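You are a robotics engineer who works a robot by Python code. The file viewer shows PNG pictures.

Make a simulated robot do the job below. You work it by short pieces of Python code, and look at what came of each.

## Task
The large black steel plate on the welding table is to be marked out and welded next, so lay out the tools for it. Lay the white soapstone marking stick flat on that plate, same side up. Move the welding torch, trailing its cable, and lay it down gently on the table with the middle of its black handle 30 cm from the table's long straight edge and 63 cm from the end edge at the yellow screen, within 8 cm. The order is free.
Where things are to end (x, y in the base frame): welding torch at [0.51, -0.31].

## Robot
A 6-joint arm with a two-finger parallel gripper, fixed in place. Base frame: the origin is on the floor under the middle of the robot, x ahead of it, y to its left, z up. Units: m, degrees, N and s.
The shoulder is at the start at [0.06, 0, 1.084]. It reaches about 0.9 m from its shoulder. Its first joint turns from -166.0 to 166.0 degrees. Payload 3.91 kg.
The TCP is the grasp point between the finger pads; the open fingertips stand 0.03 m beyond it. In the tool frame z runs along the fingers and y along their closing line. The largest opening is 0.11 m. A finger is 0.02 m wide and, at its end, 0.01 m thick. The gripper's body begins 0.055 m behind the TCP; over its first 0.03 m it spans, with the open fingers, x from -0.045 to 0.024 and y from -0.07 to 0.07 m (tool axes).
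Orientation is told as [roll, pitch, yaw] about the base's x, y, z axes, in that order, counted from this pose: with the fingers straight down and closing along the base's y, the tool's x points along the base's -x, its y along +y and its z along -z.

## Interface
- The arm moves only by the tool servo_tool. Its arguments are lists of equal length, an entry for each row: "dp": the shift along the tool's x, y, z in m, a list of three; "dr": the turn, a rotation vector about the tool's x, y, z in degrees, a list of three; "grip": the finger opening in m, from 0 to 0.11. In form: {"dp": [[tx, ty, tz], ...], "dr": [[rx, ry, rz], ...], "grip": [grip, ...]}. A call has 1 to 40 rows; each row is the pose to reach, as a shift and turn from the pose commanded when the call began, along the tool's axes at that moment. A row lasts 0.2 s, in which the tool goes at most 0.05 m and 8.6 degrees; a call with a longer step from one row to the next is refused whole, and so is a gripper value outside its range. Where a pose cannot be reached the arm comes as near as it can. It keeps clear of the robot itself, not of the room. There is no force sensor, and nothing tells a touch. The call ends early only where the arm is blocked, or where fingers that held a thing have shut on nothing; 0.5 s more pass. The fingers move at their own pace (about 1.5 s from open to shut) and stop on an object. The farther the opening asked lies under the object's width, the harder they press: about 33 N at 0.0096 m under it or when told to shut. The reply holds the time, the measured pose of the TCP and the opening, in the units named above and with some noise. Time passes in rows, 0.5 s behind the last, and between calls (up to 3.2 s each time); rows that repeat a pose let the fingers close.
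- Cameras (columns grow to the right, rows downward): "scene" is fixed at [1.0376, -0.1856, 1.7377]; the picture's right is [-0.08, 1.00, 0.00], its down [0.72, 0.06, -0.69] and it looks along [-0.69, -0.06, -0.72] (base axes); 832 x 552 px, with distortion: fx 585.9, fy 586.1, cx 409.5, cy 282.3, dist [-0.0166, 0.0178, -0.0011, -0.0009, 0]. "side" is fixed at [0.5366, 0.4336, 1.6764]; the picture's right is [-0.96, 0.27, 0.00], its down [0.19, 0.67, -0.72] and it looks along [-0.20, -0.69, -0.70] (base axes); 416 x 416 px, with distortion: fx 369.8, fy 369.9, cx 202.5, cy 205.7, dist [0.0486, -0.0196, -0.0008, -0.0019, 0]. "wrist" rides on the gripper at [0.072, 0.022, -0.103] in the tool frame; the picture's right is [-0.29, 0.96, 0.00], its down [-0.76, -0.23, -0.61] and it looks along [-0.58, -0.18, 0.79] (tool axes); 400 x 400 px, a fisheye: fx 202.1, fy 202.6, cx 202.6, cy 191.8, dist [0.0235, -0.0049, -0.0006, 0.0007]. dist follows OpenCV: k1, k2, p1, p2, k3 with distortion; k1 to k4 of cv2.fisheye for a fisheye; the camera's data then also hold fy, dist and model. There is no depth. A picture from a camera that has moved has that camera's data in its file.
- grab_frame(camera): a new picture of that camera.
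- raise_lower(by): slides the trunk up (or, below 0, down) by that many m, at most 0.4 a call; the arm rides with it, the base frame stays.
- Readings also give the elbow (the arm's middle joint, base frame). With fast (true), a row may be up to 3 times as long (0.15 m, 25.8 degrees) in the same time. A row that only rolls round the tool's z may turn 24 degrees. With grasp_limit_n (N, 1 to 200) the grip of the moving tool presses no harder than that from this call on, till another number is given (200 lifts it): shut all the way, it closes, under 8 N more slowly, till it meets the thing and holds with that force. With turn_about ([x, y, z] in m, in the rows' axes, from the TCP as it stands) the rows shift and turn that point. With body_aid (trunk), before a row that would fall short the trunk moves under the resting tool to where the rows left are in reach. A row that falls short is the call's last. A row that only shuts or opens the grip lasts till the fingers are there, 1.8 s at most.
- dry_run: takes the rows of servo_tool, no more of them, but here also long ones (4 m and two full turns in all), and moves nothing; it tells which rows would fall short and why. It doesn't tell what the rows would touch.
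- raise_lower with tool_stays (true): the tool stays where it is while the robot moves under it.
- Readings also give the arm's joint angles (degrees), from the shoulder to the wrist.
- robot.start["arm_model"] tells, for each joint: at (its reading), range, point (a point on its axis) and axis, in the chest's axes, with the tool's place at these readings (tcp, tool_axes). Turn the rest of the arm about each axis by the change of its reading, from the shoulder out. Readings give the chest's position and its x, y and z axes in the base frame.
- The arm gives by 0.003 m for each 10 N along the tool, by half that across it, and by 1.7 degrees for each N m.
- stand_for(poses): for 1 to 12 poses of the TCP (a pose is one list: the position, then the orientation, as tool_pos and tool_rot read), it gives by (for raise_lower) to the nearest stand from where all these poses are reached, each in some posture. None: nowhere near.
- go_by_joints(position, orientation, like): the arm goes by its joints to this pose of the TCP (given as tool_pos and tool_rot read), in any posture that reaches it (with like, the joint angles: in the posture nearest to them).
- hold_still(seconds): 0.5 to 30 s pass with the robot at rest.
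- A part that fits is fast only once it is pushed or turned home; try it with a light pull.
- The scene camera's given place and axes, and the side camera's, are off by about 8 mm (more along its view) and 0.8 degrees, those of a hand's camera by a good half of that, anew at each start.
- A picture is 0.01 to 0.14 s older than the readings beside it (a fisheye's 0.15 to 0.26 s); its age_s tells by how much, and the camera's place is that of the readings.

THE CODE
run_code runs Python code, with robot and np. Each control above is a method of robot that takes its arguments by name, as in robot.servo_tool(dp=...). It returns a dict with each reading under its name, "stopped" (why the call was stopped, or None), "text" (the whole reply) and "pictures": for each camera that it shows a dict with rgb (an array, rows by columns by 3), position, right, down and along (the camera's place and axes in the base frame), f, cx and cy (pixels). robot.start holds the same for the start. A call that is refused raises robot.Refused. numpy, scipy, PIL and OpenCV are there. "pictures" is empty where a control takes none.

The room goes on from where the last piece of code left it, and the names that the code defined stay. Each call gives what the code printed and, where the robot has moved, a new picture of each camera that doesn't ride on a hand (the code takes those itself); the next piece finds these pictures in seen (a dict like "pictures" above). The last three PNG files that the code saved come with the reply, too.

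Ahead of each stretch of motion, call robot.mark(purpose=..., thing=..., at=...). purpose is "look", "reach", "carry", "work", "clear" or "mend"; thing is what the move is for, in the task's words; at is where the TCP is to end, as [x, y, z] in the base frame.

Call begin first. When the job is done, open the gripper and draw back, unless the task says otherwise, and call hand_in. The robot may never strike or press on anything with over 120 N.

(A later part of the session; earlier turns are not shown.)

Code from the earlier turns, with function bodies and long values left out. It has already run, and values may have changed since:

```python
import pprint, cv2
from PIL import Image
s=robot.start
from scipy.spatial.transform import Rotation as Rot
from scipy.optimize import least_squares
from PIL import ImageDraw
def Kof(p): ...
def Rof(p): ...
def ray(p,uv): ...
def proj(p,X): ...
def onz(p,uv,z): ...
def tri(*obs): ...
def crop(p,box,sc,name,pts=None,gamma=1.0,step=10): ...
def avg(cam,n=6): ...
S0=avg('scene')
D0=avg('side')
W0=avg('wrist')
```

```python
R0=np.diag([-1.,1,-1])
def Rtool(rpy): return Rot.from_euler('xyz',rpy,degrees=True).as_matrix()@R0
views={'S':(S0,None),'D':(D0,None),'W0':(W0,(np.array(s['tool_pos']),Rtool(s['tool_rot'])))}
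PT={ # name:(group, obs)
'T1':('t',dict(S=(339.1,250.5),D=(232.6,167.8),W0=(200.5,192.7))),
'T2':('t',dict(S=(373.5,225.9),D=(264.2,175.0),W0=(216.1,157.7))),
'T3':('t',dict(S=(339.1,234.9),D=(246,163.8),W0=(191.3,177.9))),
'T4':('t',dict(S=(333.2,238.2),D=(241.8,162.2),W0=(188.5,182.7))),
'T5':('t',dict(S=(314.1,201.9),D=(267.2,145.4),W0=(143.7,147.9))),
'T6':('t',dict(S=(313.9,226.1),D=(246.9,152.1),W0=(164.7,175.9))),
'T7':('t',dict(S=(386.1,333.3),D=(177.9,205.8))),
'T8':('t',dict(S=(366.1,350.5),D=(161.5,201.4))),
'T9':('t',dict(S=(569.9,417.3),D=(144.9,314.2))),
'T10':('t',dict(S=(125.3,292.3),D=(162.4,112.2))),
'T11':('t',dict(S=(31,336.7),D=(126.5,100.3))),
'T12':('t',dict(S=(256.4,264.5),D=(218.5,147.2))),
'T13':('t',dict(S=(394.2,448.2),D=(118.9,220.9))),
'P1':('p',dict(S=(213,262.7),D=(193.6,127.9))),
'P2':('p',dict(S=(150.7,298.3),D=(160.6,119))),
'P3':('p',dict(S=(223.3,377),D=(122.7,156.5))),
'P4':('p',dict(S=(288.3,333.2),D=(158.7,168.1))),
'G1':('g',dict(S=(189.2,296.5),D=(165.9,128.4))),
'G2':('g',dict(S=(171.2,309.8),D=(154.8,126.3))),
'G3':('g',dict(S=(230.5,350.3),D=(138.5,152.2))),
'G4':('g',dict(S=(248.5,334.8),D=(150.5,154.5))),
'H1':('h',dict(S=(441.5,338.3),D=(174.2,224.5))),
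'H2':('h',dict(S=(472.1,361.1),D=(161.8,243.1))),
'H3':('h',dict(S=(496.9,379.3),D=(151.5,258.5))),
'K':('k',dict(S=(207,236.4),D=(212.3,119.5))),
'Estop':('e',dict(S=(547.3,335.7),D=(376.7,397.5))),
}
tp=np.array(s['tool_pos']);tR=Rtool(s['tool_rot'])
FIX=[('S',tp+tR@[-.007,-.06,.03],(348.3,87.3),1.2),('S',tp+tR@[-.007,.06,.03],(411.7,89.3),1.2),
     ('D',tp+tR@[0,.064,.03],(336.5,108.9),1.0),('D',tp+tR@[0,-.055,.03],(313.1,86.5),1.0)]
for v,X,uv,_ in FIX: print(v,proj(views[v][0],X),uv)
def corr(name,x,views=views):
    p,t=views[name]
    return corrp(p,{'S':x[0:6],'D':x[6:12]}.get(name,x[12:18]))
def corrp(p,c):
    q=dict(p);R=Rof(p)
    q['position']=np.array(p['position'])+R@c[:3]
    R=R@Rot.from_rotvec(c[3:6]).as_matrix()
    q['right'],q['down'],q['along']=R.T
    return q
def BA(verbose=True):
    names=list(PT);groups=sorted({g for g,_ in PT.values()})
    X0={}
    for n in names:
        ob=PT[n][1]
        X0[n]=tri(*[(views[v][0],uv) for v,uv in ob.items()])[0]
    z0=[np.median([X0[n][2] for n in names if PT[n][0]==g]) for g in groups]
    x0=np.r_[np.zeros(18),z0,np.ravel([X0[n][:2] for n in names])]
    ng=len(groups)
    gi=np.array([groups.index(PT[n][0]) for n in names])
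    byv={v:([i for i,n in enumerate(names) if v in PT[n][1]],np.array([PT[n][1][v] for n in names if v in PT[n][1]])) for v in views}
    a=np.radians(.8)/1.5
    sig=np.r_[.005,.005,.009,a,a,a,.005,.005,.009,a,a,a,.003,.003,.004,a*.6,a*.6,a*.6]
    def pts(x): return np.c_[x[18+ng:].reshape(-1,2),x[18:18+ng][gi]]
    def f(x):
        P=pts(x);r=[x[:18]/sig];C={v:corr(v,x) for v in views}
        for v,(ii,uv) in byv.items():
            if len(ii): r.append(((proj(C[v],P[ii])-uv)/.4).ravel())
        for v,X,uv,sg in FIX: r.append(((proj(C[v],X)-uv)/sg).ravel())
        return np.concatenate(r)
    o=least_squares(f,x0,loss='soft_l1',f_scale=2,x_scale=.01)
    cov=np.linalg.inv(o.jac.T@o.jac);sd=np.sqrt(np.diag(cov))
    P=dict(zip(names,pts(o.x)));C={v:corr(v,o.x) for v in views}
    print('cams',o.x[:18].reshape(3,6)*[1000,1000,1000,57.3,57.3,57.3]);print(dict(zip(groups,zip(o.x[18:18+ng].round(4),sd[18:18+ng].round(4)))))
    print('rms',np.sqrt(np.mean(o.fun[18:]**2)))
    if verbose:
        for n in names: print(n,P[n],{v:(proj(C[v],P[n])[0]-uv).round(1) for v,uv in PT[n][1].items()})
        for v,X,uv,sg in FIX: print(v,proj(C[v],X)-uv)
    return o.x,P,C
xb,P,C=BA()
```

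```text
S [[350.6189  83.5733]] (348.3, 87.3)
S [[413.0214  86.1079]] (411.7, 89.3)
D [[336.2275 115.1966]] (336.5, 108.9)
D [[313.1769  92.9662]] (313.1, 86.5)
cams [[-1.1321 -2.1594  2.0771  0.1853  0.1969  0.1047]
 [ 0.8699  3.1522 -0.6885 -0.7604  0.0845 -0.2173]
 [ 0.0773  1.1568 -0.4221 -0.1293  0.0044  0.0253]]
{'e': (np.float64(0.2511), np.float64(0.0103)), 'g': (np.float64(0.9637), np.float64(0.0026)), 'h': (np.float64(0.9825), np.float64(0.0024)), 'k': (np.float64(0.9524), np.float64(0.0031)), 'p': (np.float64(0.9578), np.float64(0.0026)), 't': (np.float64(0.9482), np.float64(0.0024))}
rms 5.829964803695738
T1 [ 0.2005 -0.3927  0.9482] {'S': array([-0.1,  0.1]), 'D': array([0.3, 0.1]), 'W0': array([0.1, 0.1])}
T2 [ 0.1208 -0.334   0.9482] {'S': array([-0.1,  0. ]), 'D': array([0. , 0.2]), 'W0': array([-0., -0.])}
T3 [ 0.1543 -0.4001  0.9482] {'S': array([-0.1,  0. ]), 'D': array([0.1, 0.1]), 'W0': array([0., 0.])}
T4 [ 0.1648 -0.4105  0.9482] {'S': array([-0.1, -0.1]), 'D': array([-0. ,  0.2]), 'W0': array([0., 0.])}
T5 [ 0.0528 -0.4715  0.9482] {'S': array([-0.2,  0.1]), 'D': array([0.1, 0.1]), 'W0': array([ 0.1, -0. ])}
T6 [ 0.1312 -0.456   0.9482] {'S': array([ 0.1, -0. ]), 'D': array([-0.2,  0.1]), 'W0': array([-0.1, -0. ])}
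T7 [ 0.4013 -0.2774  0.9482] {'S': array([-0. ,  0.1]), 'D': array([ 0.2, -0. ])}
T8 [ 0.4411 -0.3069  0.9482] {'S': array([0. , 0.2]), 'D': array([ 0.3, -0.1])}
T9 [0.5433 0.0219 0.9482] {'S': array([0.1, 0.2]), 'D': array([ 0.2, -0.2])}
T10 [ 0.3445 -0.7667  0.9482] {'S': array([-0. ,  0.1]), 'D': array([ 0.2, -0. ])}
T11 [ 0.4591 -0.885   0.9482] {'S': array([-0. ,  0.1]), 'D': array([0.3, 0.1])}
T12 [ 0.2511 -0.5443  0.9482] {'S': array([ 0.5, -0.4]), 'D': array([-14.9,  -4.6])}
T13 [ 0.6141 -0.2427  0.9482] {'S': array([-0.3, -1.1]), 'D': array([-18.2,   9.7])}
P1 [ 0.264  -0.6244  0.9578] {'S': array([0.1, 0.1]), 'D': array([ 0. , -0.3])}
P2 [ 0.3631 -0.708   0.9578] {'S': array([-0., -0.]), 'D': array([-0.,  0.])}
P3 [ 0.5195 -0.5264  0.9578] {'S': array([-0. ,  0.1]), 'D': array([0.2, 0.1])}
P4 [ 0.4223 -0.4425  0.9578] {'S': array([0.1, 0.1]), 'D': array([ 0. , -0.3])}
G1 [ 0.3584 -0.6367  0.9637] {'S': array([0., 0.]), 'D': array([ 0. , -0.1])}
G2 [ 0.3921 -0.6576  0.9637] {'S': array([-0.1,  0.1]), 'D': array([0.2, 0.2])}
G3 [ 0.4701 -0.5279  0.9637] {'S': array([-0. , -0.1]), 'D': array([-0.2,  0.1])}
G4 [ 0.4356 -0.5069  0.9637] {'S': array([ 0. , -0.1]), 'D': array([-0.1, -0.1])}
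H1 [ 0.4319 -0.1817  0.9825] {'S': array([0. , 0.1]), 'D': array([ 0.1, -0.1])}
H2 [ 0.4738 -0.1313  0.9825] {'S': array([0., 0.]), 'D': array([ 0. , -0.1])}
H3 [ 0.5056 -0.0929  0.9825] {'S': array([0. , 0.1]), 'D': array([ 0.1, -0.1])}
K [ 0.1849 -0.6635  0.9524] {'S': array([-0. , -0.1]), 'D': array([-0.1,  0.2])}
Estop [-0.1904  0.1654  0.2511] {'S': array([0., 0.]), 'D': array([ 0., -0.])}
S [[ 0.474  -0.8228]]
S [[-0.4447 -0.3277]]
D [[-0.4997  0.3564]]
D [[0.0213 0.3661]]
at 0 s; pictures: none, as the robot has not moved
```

```python
del PT['T12'],PT['T13']
xb,P,C=BA(False)
zt=P['T1'][2]
def ortho(p,z,xr,yr,res,name=None,gamma=.8,marks=(),grid=.1):
    xs=np.arange(xr[0],xr[1],res);ys=np.arange(yr[1],yr[0],-res)
    X,Y=np.meshgrid(xs,ys);Q=np.c_[X.ravel(),Y.ravel(),np.full(X.size,z)]
    Xc=(Q-p['position'])@Rof(p)
    if p['model']=='fisheye': uv=proj(p,Q)
    else:
        x=Xc[:,0]/Xc[:,2];y=Xc[:,1]/Xc[:,2];r2=x*x+y*y;k=p['dist'];g=1+k[0]*r2+k[1]*r2*r2
        uv=np.c_[p['cx']+p['f']*(x*g+2*k[2]*x*y+k[3]*(r2+2*x*x)),p['cy']+p['fy']*(y*g+k[2]*(r2+2*y*y)+2*k[3]*x*y)]
        uv[(r2>1.2)|(Xc[:,2]<0)]=-10
    uv=uv.reshape(*X.shape,2).astype(np.float32)
    a=cv2.remap(p['rgb'],uv[...,0],uv[...,1],cv2.INTER_CUBIC)
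    if name:
        im=Image.fromarray((255*(a/255.)**gamma).astype(np.uint8));d=ImageDraw.Draw(im)
        T=lambda x,y:((x-xr[0])/res,(yr[1]-y)/res)
        for x in np.arange(np.ceil(xr[0]/grid)*grid,xr[1],grid):
            d.text((T(x,0)[0],2),'%.2f'%x,fill=(0,255,255))
            for y in np.arange(np.ceil(yr[0]/grid)*grid,yr[1],grid):
                u,v=T(x,y);d.line([u-3,v,u+3,v],fill=(0,255,255));d.line([u,v-3,u,v+3],fill=(0,255,255));d.text((2,v),'%.2f'%y,fill=(0,255,255))
        for m in marks:
            m=np.atleast_2d(m)
            if len(m)==1: u,v=T(*m[0][:2]);d.ellipse([u-4,v-4,u+4,v+4],outline=(255,0,255))
            else: d.line([T(*q[:2]) for q in m],fill=(255,0,255))
        im.save(name)
    return a
ortho(C['S'],zt,(-.2,1.0),(-1.0,.3),.001,'a.png',marks=[(.51,-.31)])
ortho(C['D'],zt+.01,(-.2,1.2),(-1.2,.3),.00125,'b.png',marks=[(.51,-.31)])
ortho(C['S'],zt+.004,(.1,.3),(-.76,-.56),.00025,'c.png',grid=.02);
```

```text
cams [[-0.292  -2.2156  1.4792  0.1964  0.1397  0.1287]
 [ 0.2981  4.4273  1.921  -0.6721  0.1347 -0.1772]
 [-0.1185  1.2732 -0.7502 -0.134  -0.0147  0.0263]]
{'e': (np.float64(0.253), np.float64(0.0103)), 'g': (np.float64(0.963), np.float64(0.0026)), 'h': (np.float64(0.9825), np.float64(0.0024)), 'k': (np.float64(0.952), np.float64(0.0031)), 'p': (np.float64(0.9571), np.float64(0.0026)), 't': (np.float64(0.9485), np.float64(0.0024))}
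rms 0.2255205002652587
at 0 s; pictures: a.png, b.png, c.png
```

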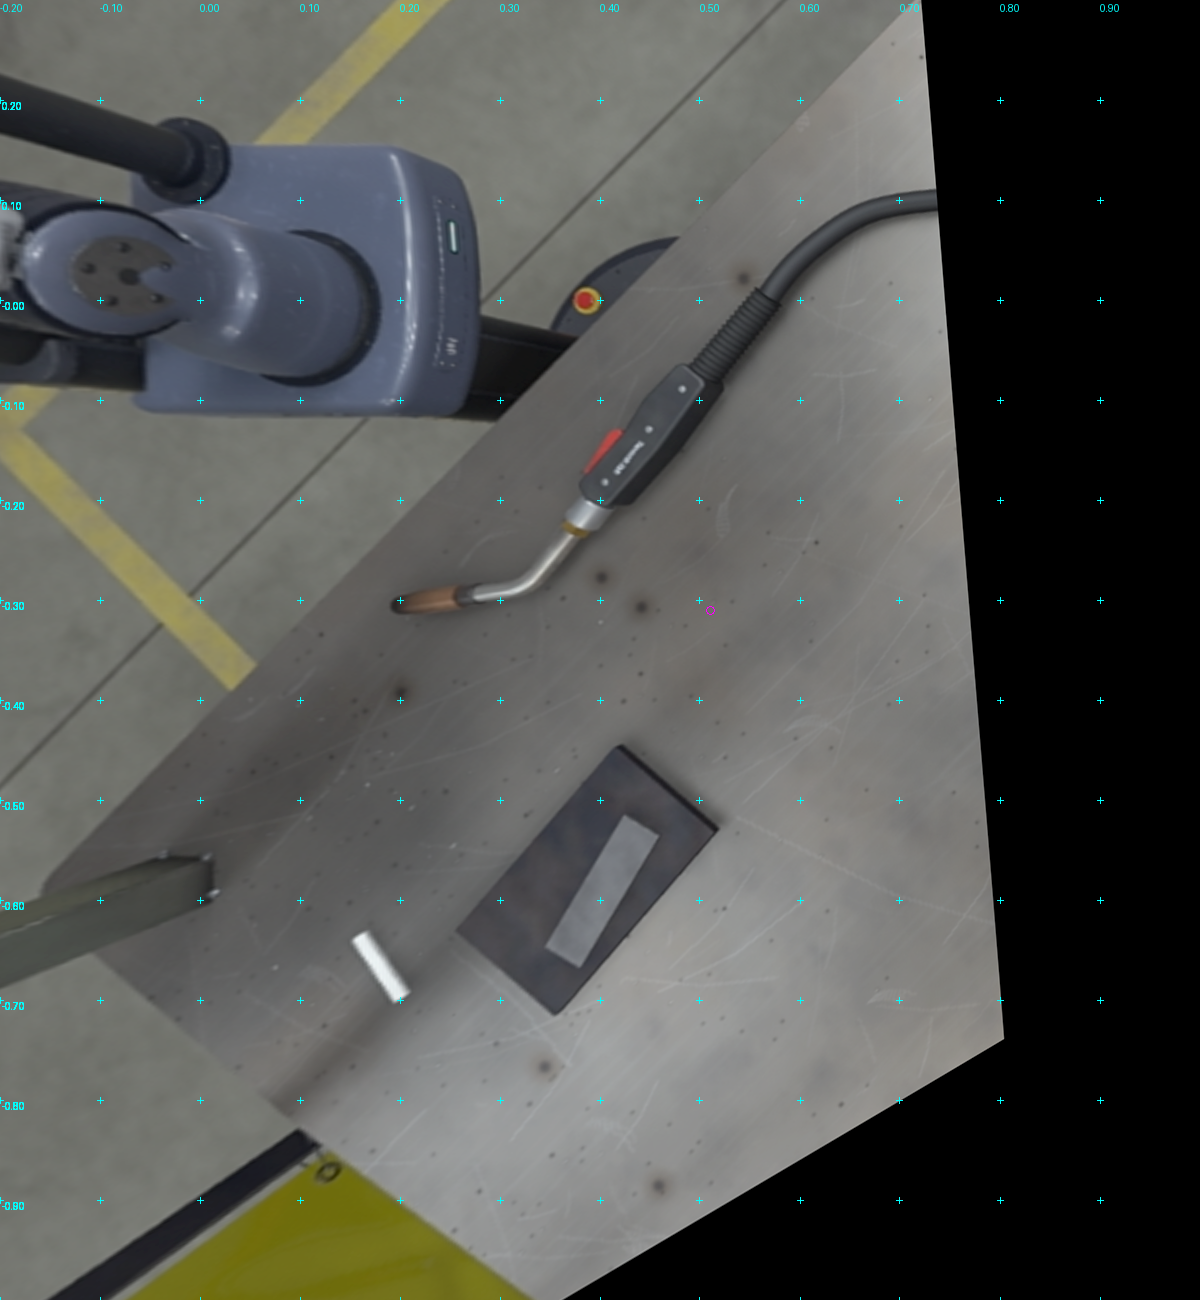

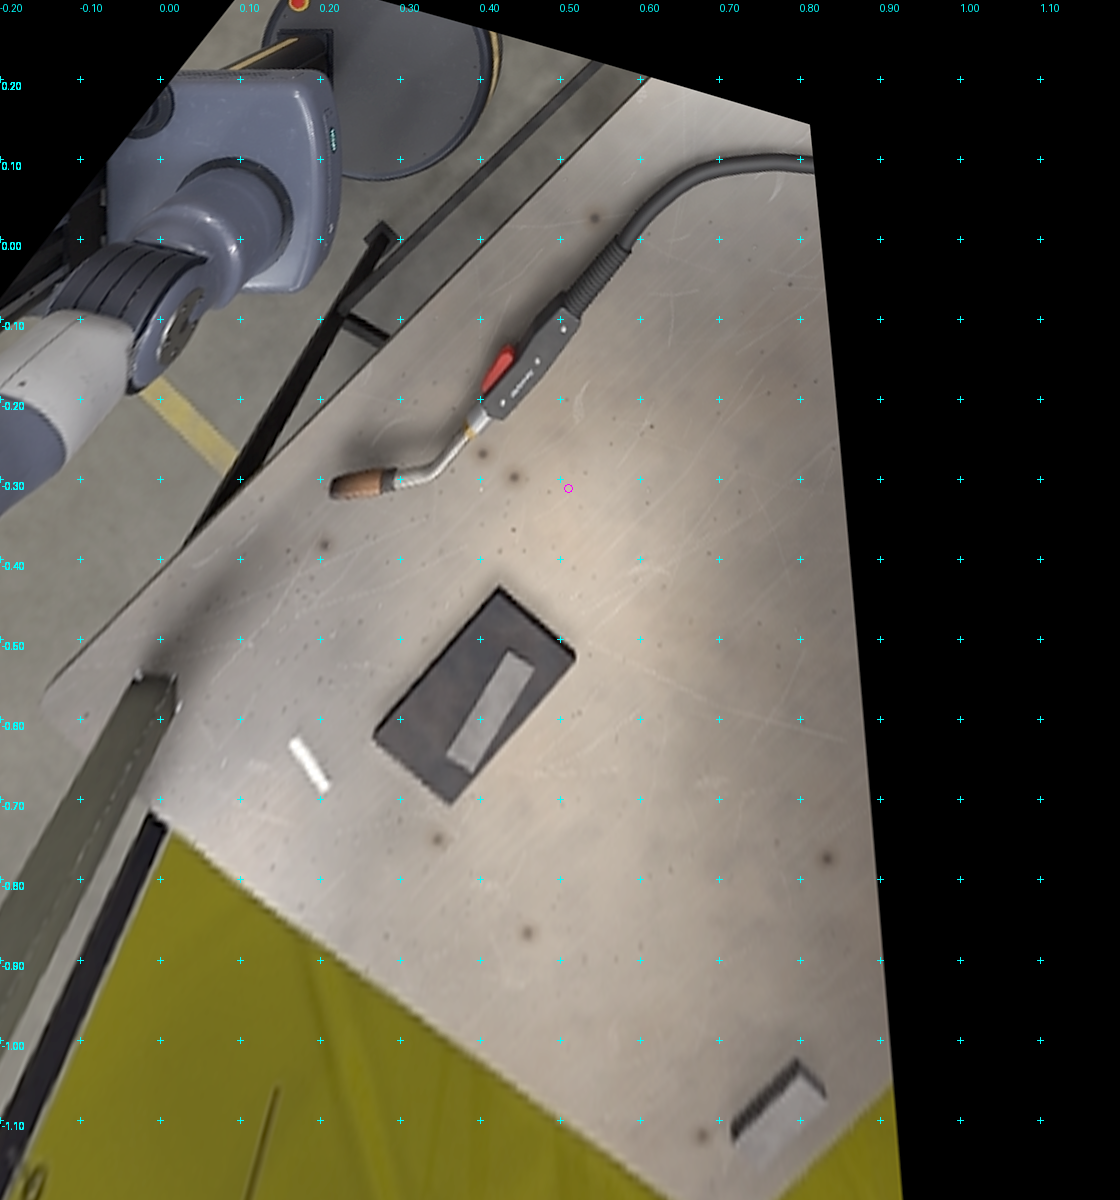

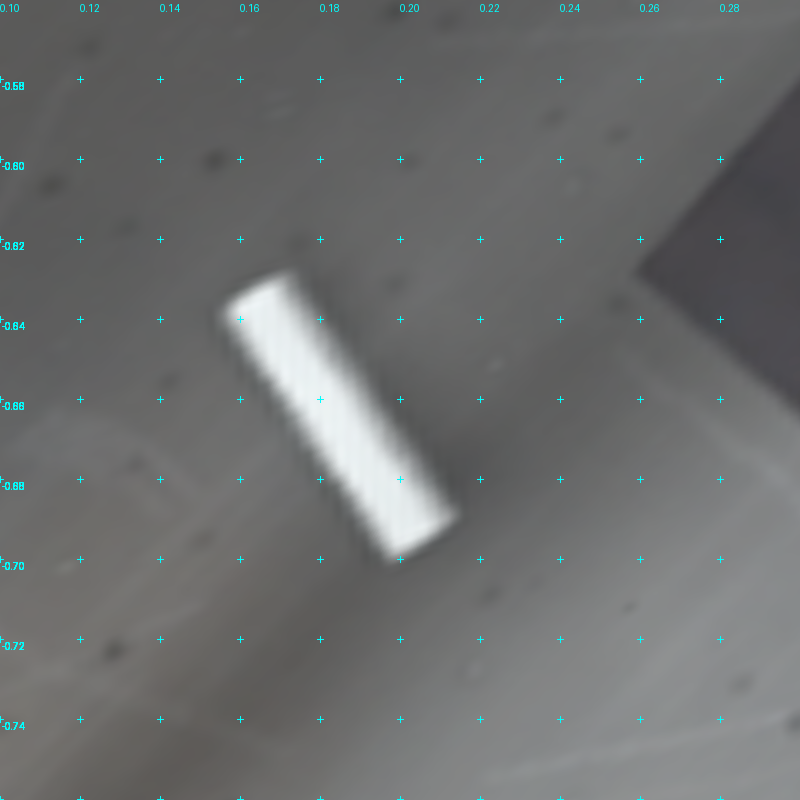

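```python
o,d=ray(C['D'],(194,68))
pts=np.array([o+d*t for t in np.arange(.6,2.0,.05)])
print(pts[::3])
crop(S0,(0,0,420,300),3,'a.png',pts=proj(C['S'],pts),gamma=.7,step=50)
crop(D0,(150,0,320,130),7,'b.png',gamma=.7)
cmd={'p':np.array([-0.0075,-0.3255,1.2208]),'R':Rtool([0,0,0.0])}
def rows_for(poses,grips):
    dp=[(cmd['R'].T@(p-cmd['p'])).tolist() for p,R in poses]
    dr=[Rot.from_matrix(cmd['R'].T@R).as_rotvec(degrees=True).tolist() for p,R in poses]
    return dict(dp=dp,dr=dr,grip=[float(g) for g in grips])
for q in [[.185,-.664,.98],[.185,-.664,1.02],[.18,-.655,1.04],[.185,-.664,1.06]]:
    r=robot.dry_run(**rows_for([(np.array(q),Rtool([0,0,-56]))],[.05]));print(q,r['text'])
print(robot.stand_for(poses=[[.185,-.664,.98,0,0,-56],[.185,-.664,1.02,0,0,-56],[.35,-.58,.99,0,0,-127],[.485,-.115,.985,0,0,-130],[.53,-.29,1.03,0,0,-150]])['text'])
print(W0['position']-Rtool([0,0,0])@[.072,.022,-.103])
```

```text
[[ 0.3986 -0.0919  1.421 ]
 [ 0.364  -0.2237  1.3582]
 [ 0.3294 -0.3555  1.2955]
 [ 0.2949 -0.4872  1.2328]
 [ 0.2603 -0.619   1.1701]
 [ 0.2258 -0.7508  1.1073]
 [ 0.1912 -0.8826  1.0446]
 [ 0.1566 -1.0144  0.9819]
 [ 0.1221 -1.1462  0.9191]
 [ 0.0875 -1.278   0.8564]]
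[0.185, -0.664, 0.98] every row is in reach
[0.185, -0.664, 1.02] every row is in reach
[0.18, -0.655, 1.04] every row is in reach
[0.185, -0.664, 1.06] every row is in reach
by: None
[-0.0074 -0.325   1.221 ]
at 0 s; pictures: scene, side, a.png, b.png
```

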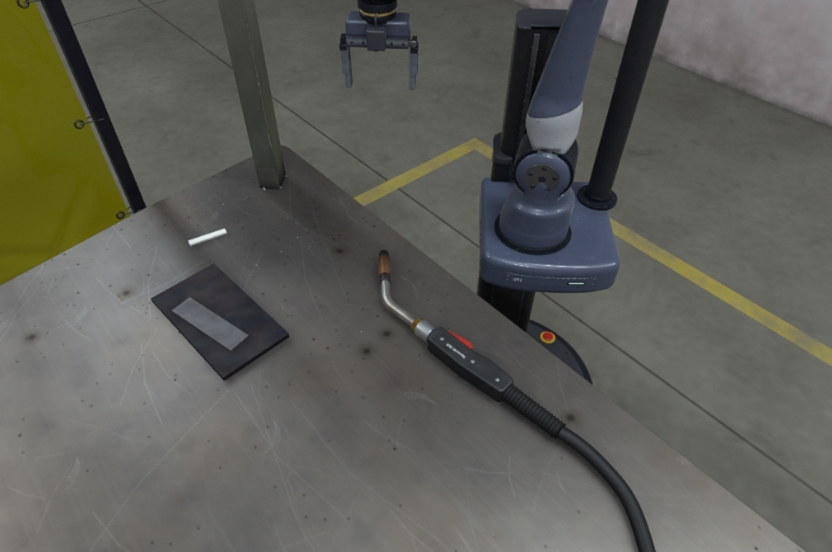

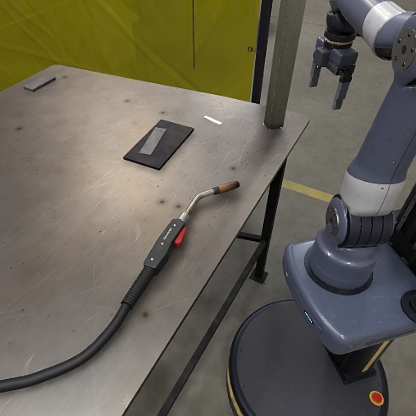

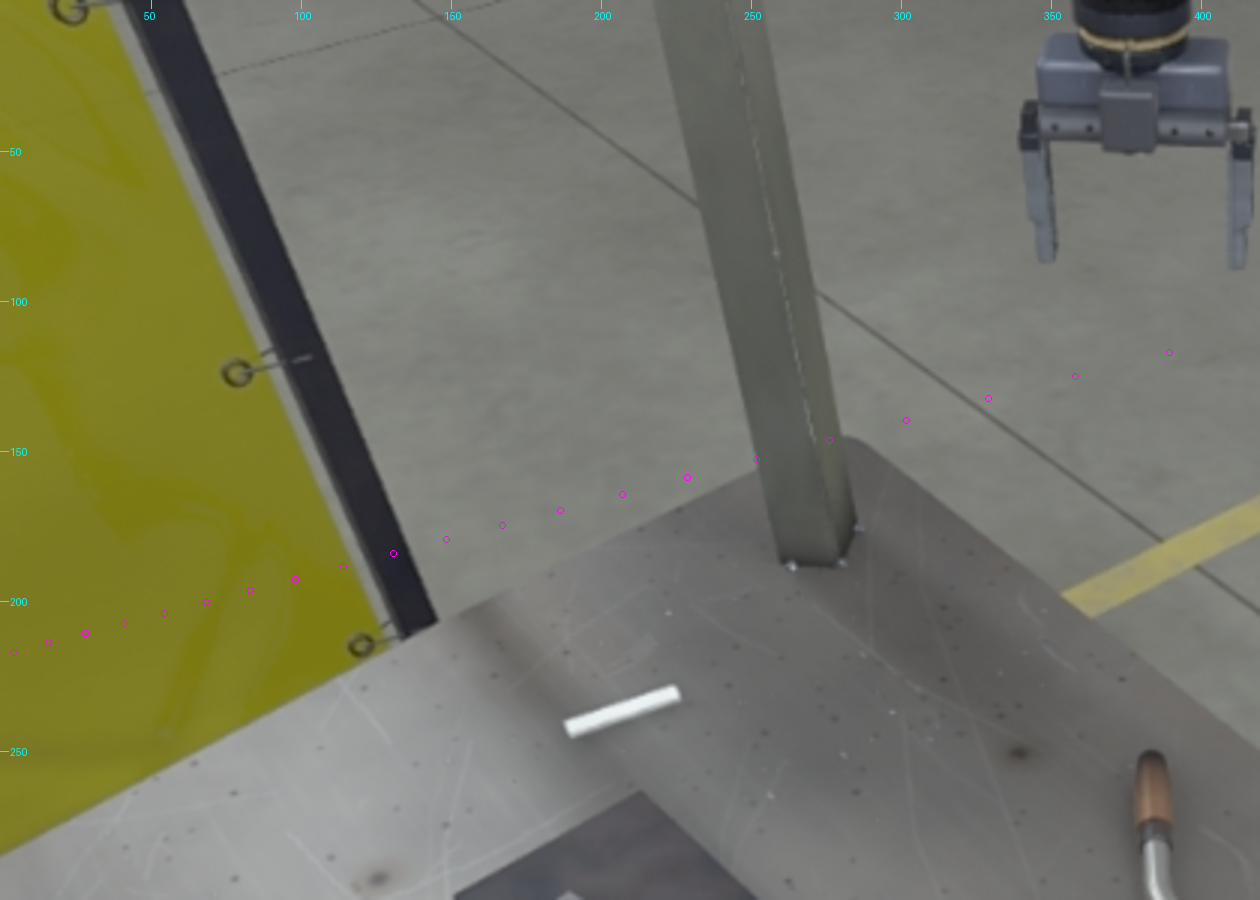

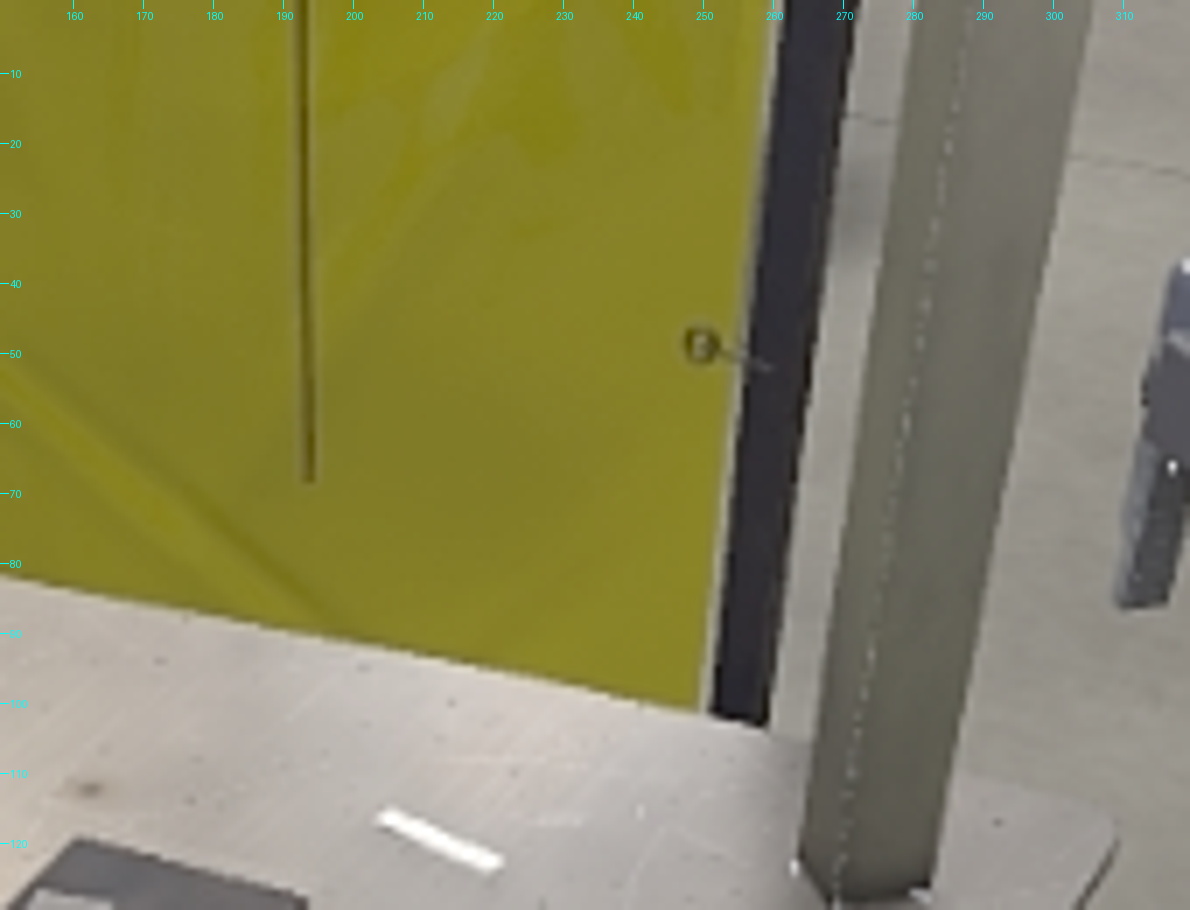

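```python
from math import comb
cmd={'p':np.array([-0.0074,-0.3252,1.221]),'R':Rtool([0,0,0.0]),'g':.11,'yaw':0.}
def bez(ctrl,n,ease=True):
    ctrl=np.array(ctrl,float);k=len(ctrl)-1;t=np.linspace(0,1,400)
    B=sum(comb(k,i)*((1-t)**(k-i)*t**i)[:,None]*ctrl[i] for i in range(k+1))
    L=np.r_[0,np.cumsum(np.linalg.norm(np.diff(B[:,:3],axis=0),axis=1))];L/=L[-1]
    u=np.arange(1,n+1)/n
    if ease: u=.5-.5*np.cos(np.pi*u)
    return np.array([np.interp(u,L,B[:,j]) for j in range(B.shape[1])]).T
def cur(): return [*cmd['p'],cmd['yaw'],cmd['g']]
def mk(W): return rows_for([(w[:3],Rtool([0,0,w[3]])) for w in W],np.clip(W[:,4],0,.11))
def chk(W):
    A=np.vstack([cur(),W]);D=np.diff(A,axis=0)
    print('rows',len(W),'max step',np.linalg.norm(D[:,:3],axis=1).max().round(4),np.abs(D[:,3]).max().round(1),robot.dry_run(**mk(W))['text'])
def go(W,**kw):
    W=np.array(W,float)
    r=robot.servo_tool(**mk(W),**kw);print(r['text'])
    if r['stopped'] is None: cmd.update(p=W[-1,:3].copy(),R=Rtool([0,0,W[-1,3]]),yaw=W[-1,3],g=W[-1,4])
    else: print('STOPPED',r['stopped'])
    return r
W1=bez([cur(),[.13,-.42,1.19,-20,.08],[.185,-.655,1.09,-56,.04],[.185,-.664,1.02,-56,.04]],16)
chk(W1)
chk(np.vstack([W1,[[.185,-.664,.98,-56,.04],[.185,-.664,1.02,-56,.04],[.35,-.58,1.03,-127,.04],[.35,-.58,.99,-127,.04],[.35,-.58,1.07,-127,.04],[.485,-.115,1.07,-130,.08],[.485,-.115,.985,-130,.08],[.53,-.29,1.03,-150,.04]]]))
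print(W1)
```

```text
rows 16 max step 0.0446 6.0 every row is in reach
rows 24 max step 0.4842 71.0 every row is in reach
[[ -0.0039  -0.3277   1.2202  -0.5209   0.1092]
 [  0.0063  -0.3353   1.2176  -2.0948   0.1069]
 [  0.0221  -0.3487   1.2129  -4.7357   0.1031]
 [  0.0417  -0.368    1.2058  -8.4147   0.098 ]
 [  0.0633  -0.3933   1.196  -13.0241   0.0918]
 [  0.0853  -0.4237   1.1835 -18.3743   0.0849]
 [  0.1063  -0.458    1.1685 -24.2154   0.0775]
 [  0.1255  -0.4945   1.1514 -30.2653   0.0701]
 [  0.1423  -0.5313   1.1327 -36.2315   0.0629]
 [  0.1563  -0.5667   1.1129 -41.8258   0.0563]
 [  0.1675  -0.5988   1.0926 -46.7738   0.0505]
 [  0.1757  -0.6257   1.0724 -50.8215   0.0459]
 [  0.1812  -0.6459   1.0532 -53.7462   0.0425]
 [  0.1841  -0.6583   1.0363 -55.4083   0.0407]
 [  0.1849  -0.6632   1.0243 -55.9555   0.04  ]
 [  0.185   -0.664    1.02   -56.       0.04  ]]
at 0 s; pictures: scene, side
```

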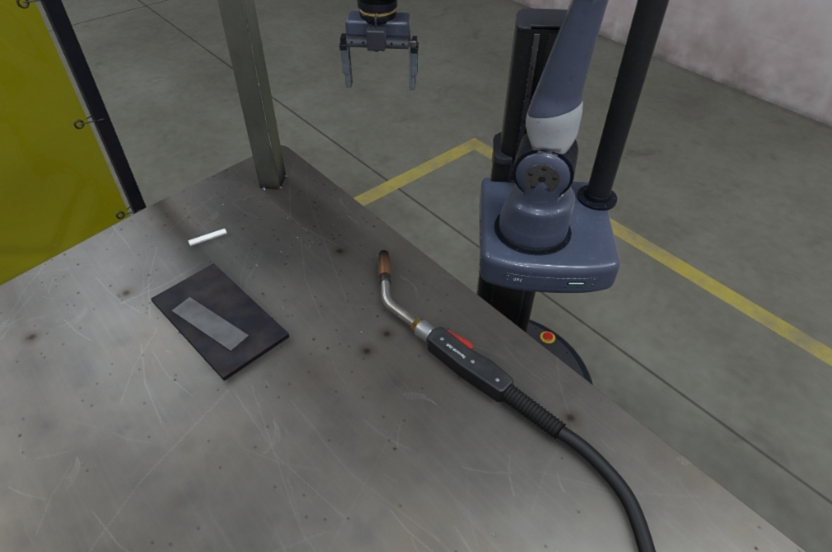

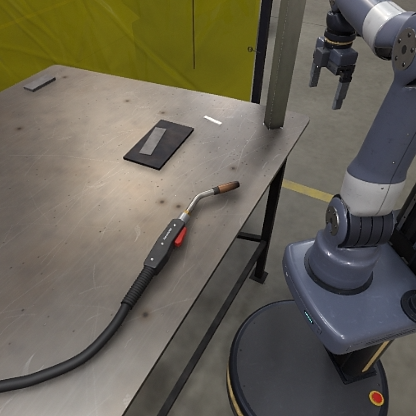

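```python
W1=bez([cur(),[.13,-.42,1.19,-20,.08],[.185,-.655,1.09,-56,.04],[.185,-.664,1.01,-56,.04]],16)
robot.mark(purpose='reach',thing='white soapstone marking stick',at=[.185,-.664,.98])
r=go(W1)
S1=avg('scene',4);D1=avg('side',4);Wa=avg('wrist',6)
crop(Wa,(0,0,400,400),3,'a.png',step=20)
crop(S1,(150,150,270,270),9,'b.png',gamma=.7)
crop(D1,(170,60,260,140),11,'c.png',gamma=.8)
```

```text
time: 4.2
tool_pos: [0.184, -0.6641, 1.0118]
tool_rot: [-0.2, 0.0, -56.1]
opening: 0.0392
joint angles: [79.3, 71.7, 0.0, 15.0, -0.2, 93.2, -23.3]
elbow: [0.1221, -0.3307, 1.2261]
joints allow a turn about the tool's z of: [190.0, -140.0]
trunk travel left (down, up): [-0.524, 0.066]
chest position: [-0.0003, -0.0003, 1.0831]
chest axes: [[1.0, 0.0, 0.0], [0.0, 1.0, 0.0012], [0.0, -0.0012, 1.0]]
at 4 s; pictures: scene, side, a.png, b.png, c.png
```

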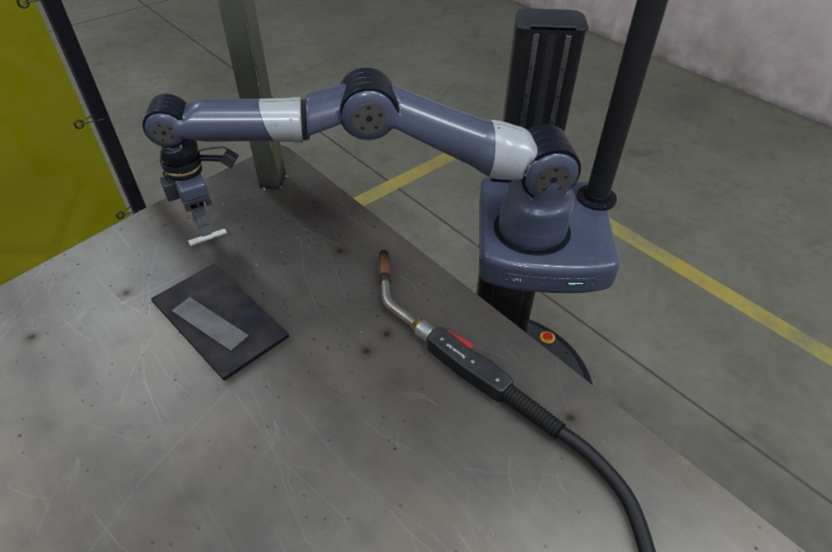

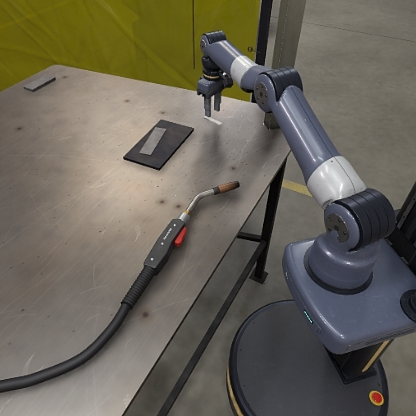

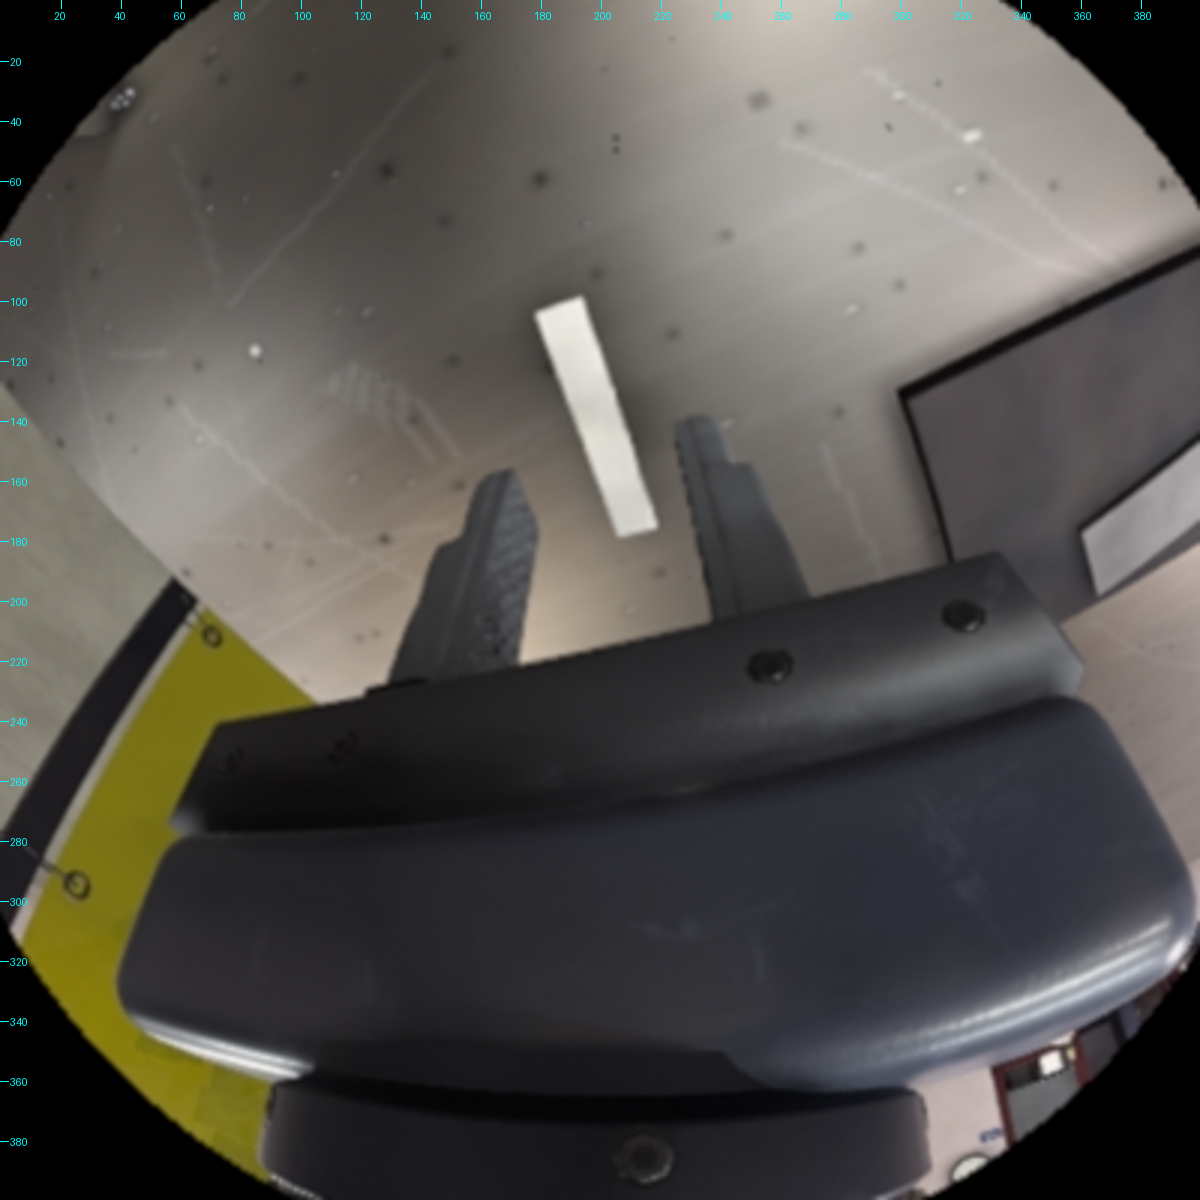

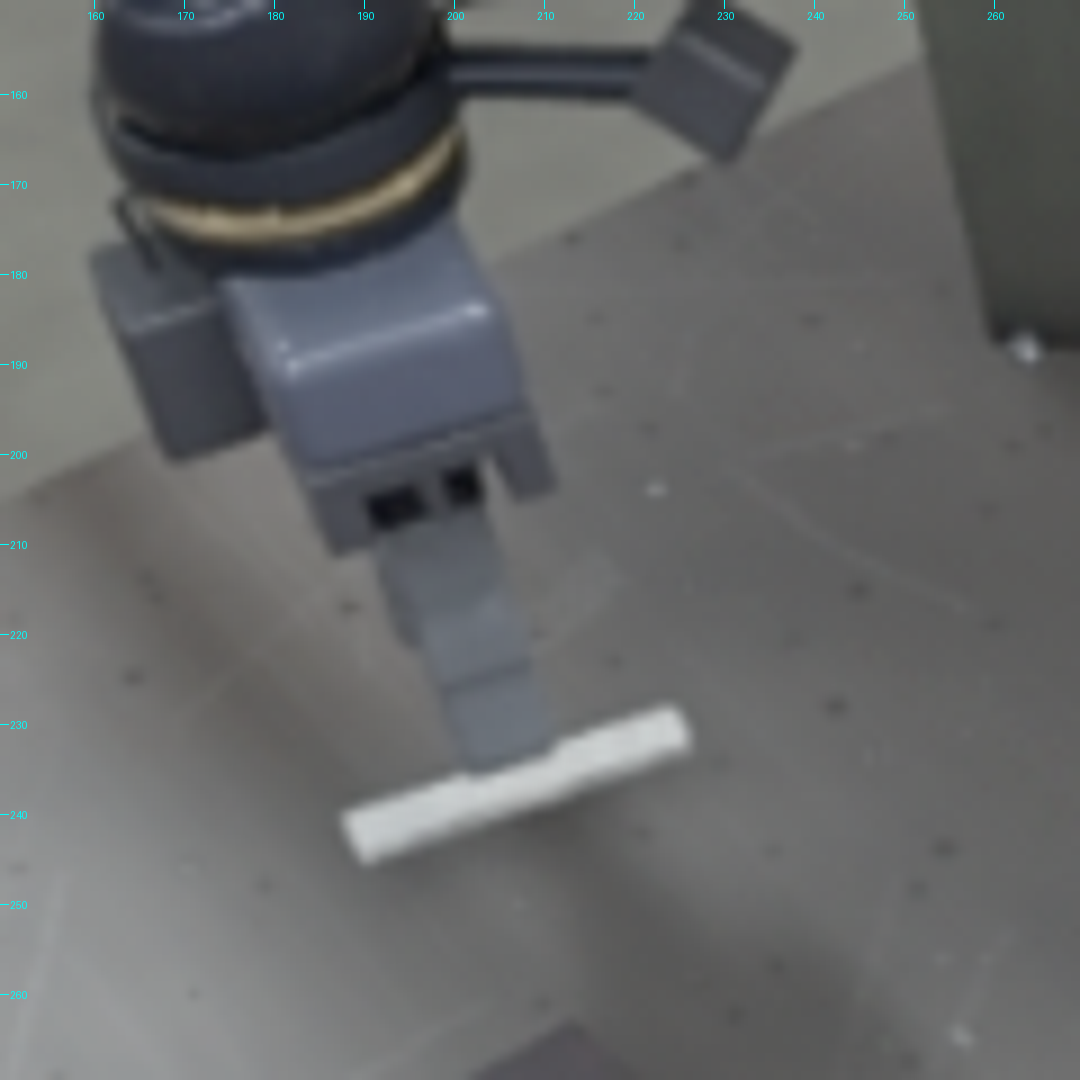

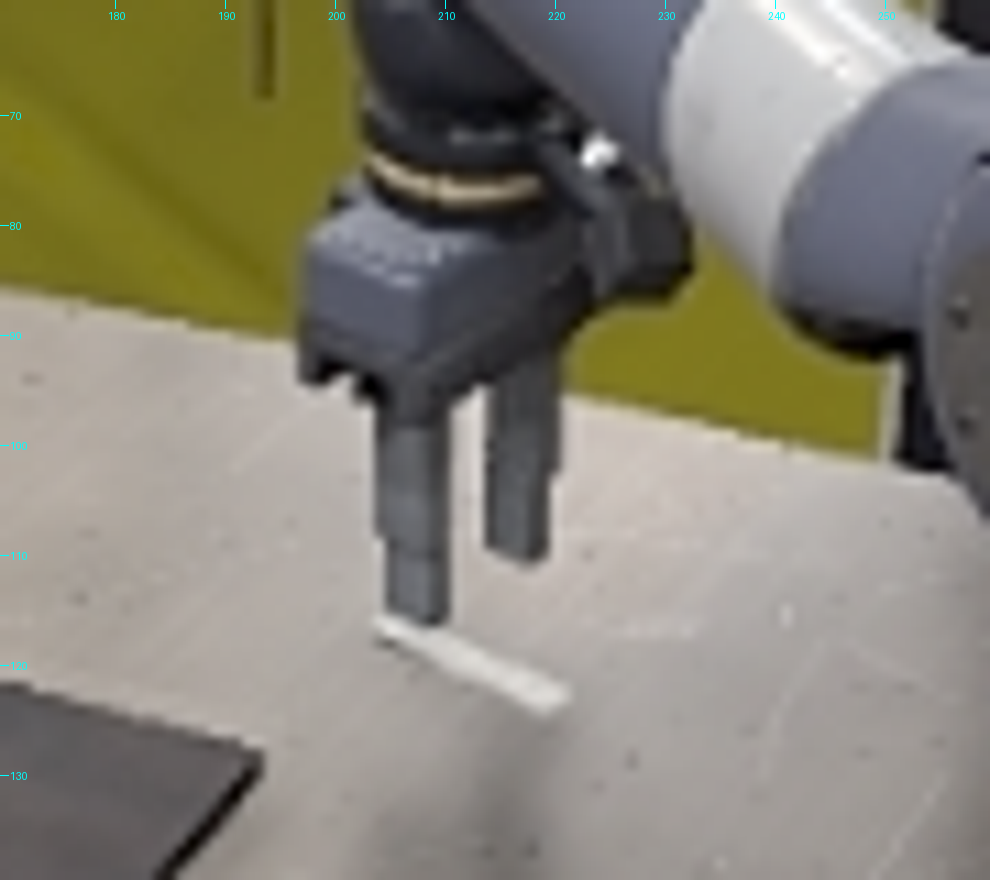

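```python
crop(Wa,(140,85,260,200),10,'a.png',gamma=.9)
crop(Wa,(280,70,400,215),8,'b.png',gamma=.7)
crop(W0,(110,115,310,200),7,'c.png',gamma=.7)
Rc=Rof(W0);RcT=Rtool([0,0,0]).T@Rc
print(RcT.T)
for p in (W0,Wa):
    R=Rof(p)@RcT.T;print(p['position']-R@[.072,.022,-.103],Rot.from_matrix(R@R0).as_euler('xyz',degrees=True))
```

```text
[[-0.2891  0.9573  0.0007]
 [-0.7599 -0.229  -0.6084]
 [-0.5823 -0.1764  0.7936]]
[-0.0074 -0.325   1.221 ] [0. 0. 0.]
[ 0.1842 -0.6633  1.0099] [ -0.1564  -0.0297 -56.0705]
at 4 s; pictures: a.png, b.png, c.png
```

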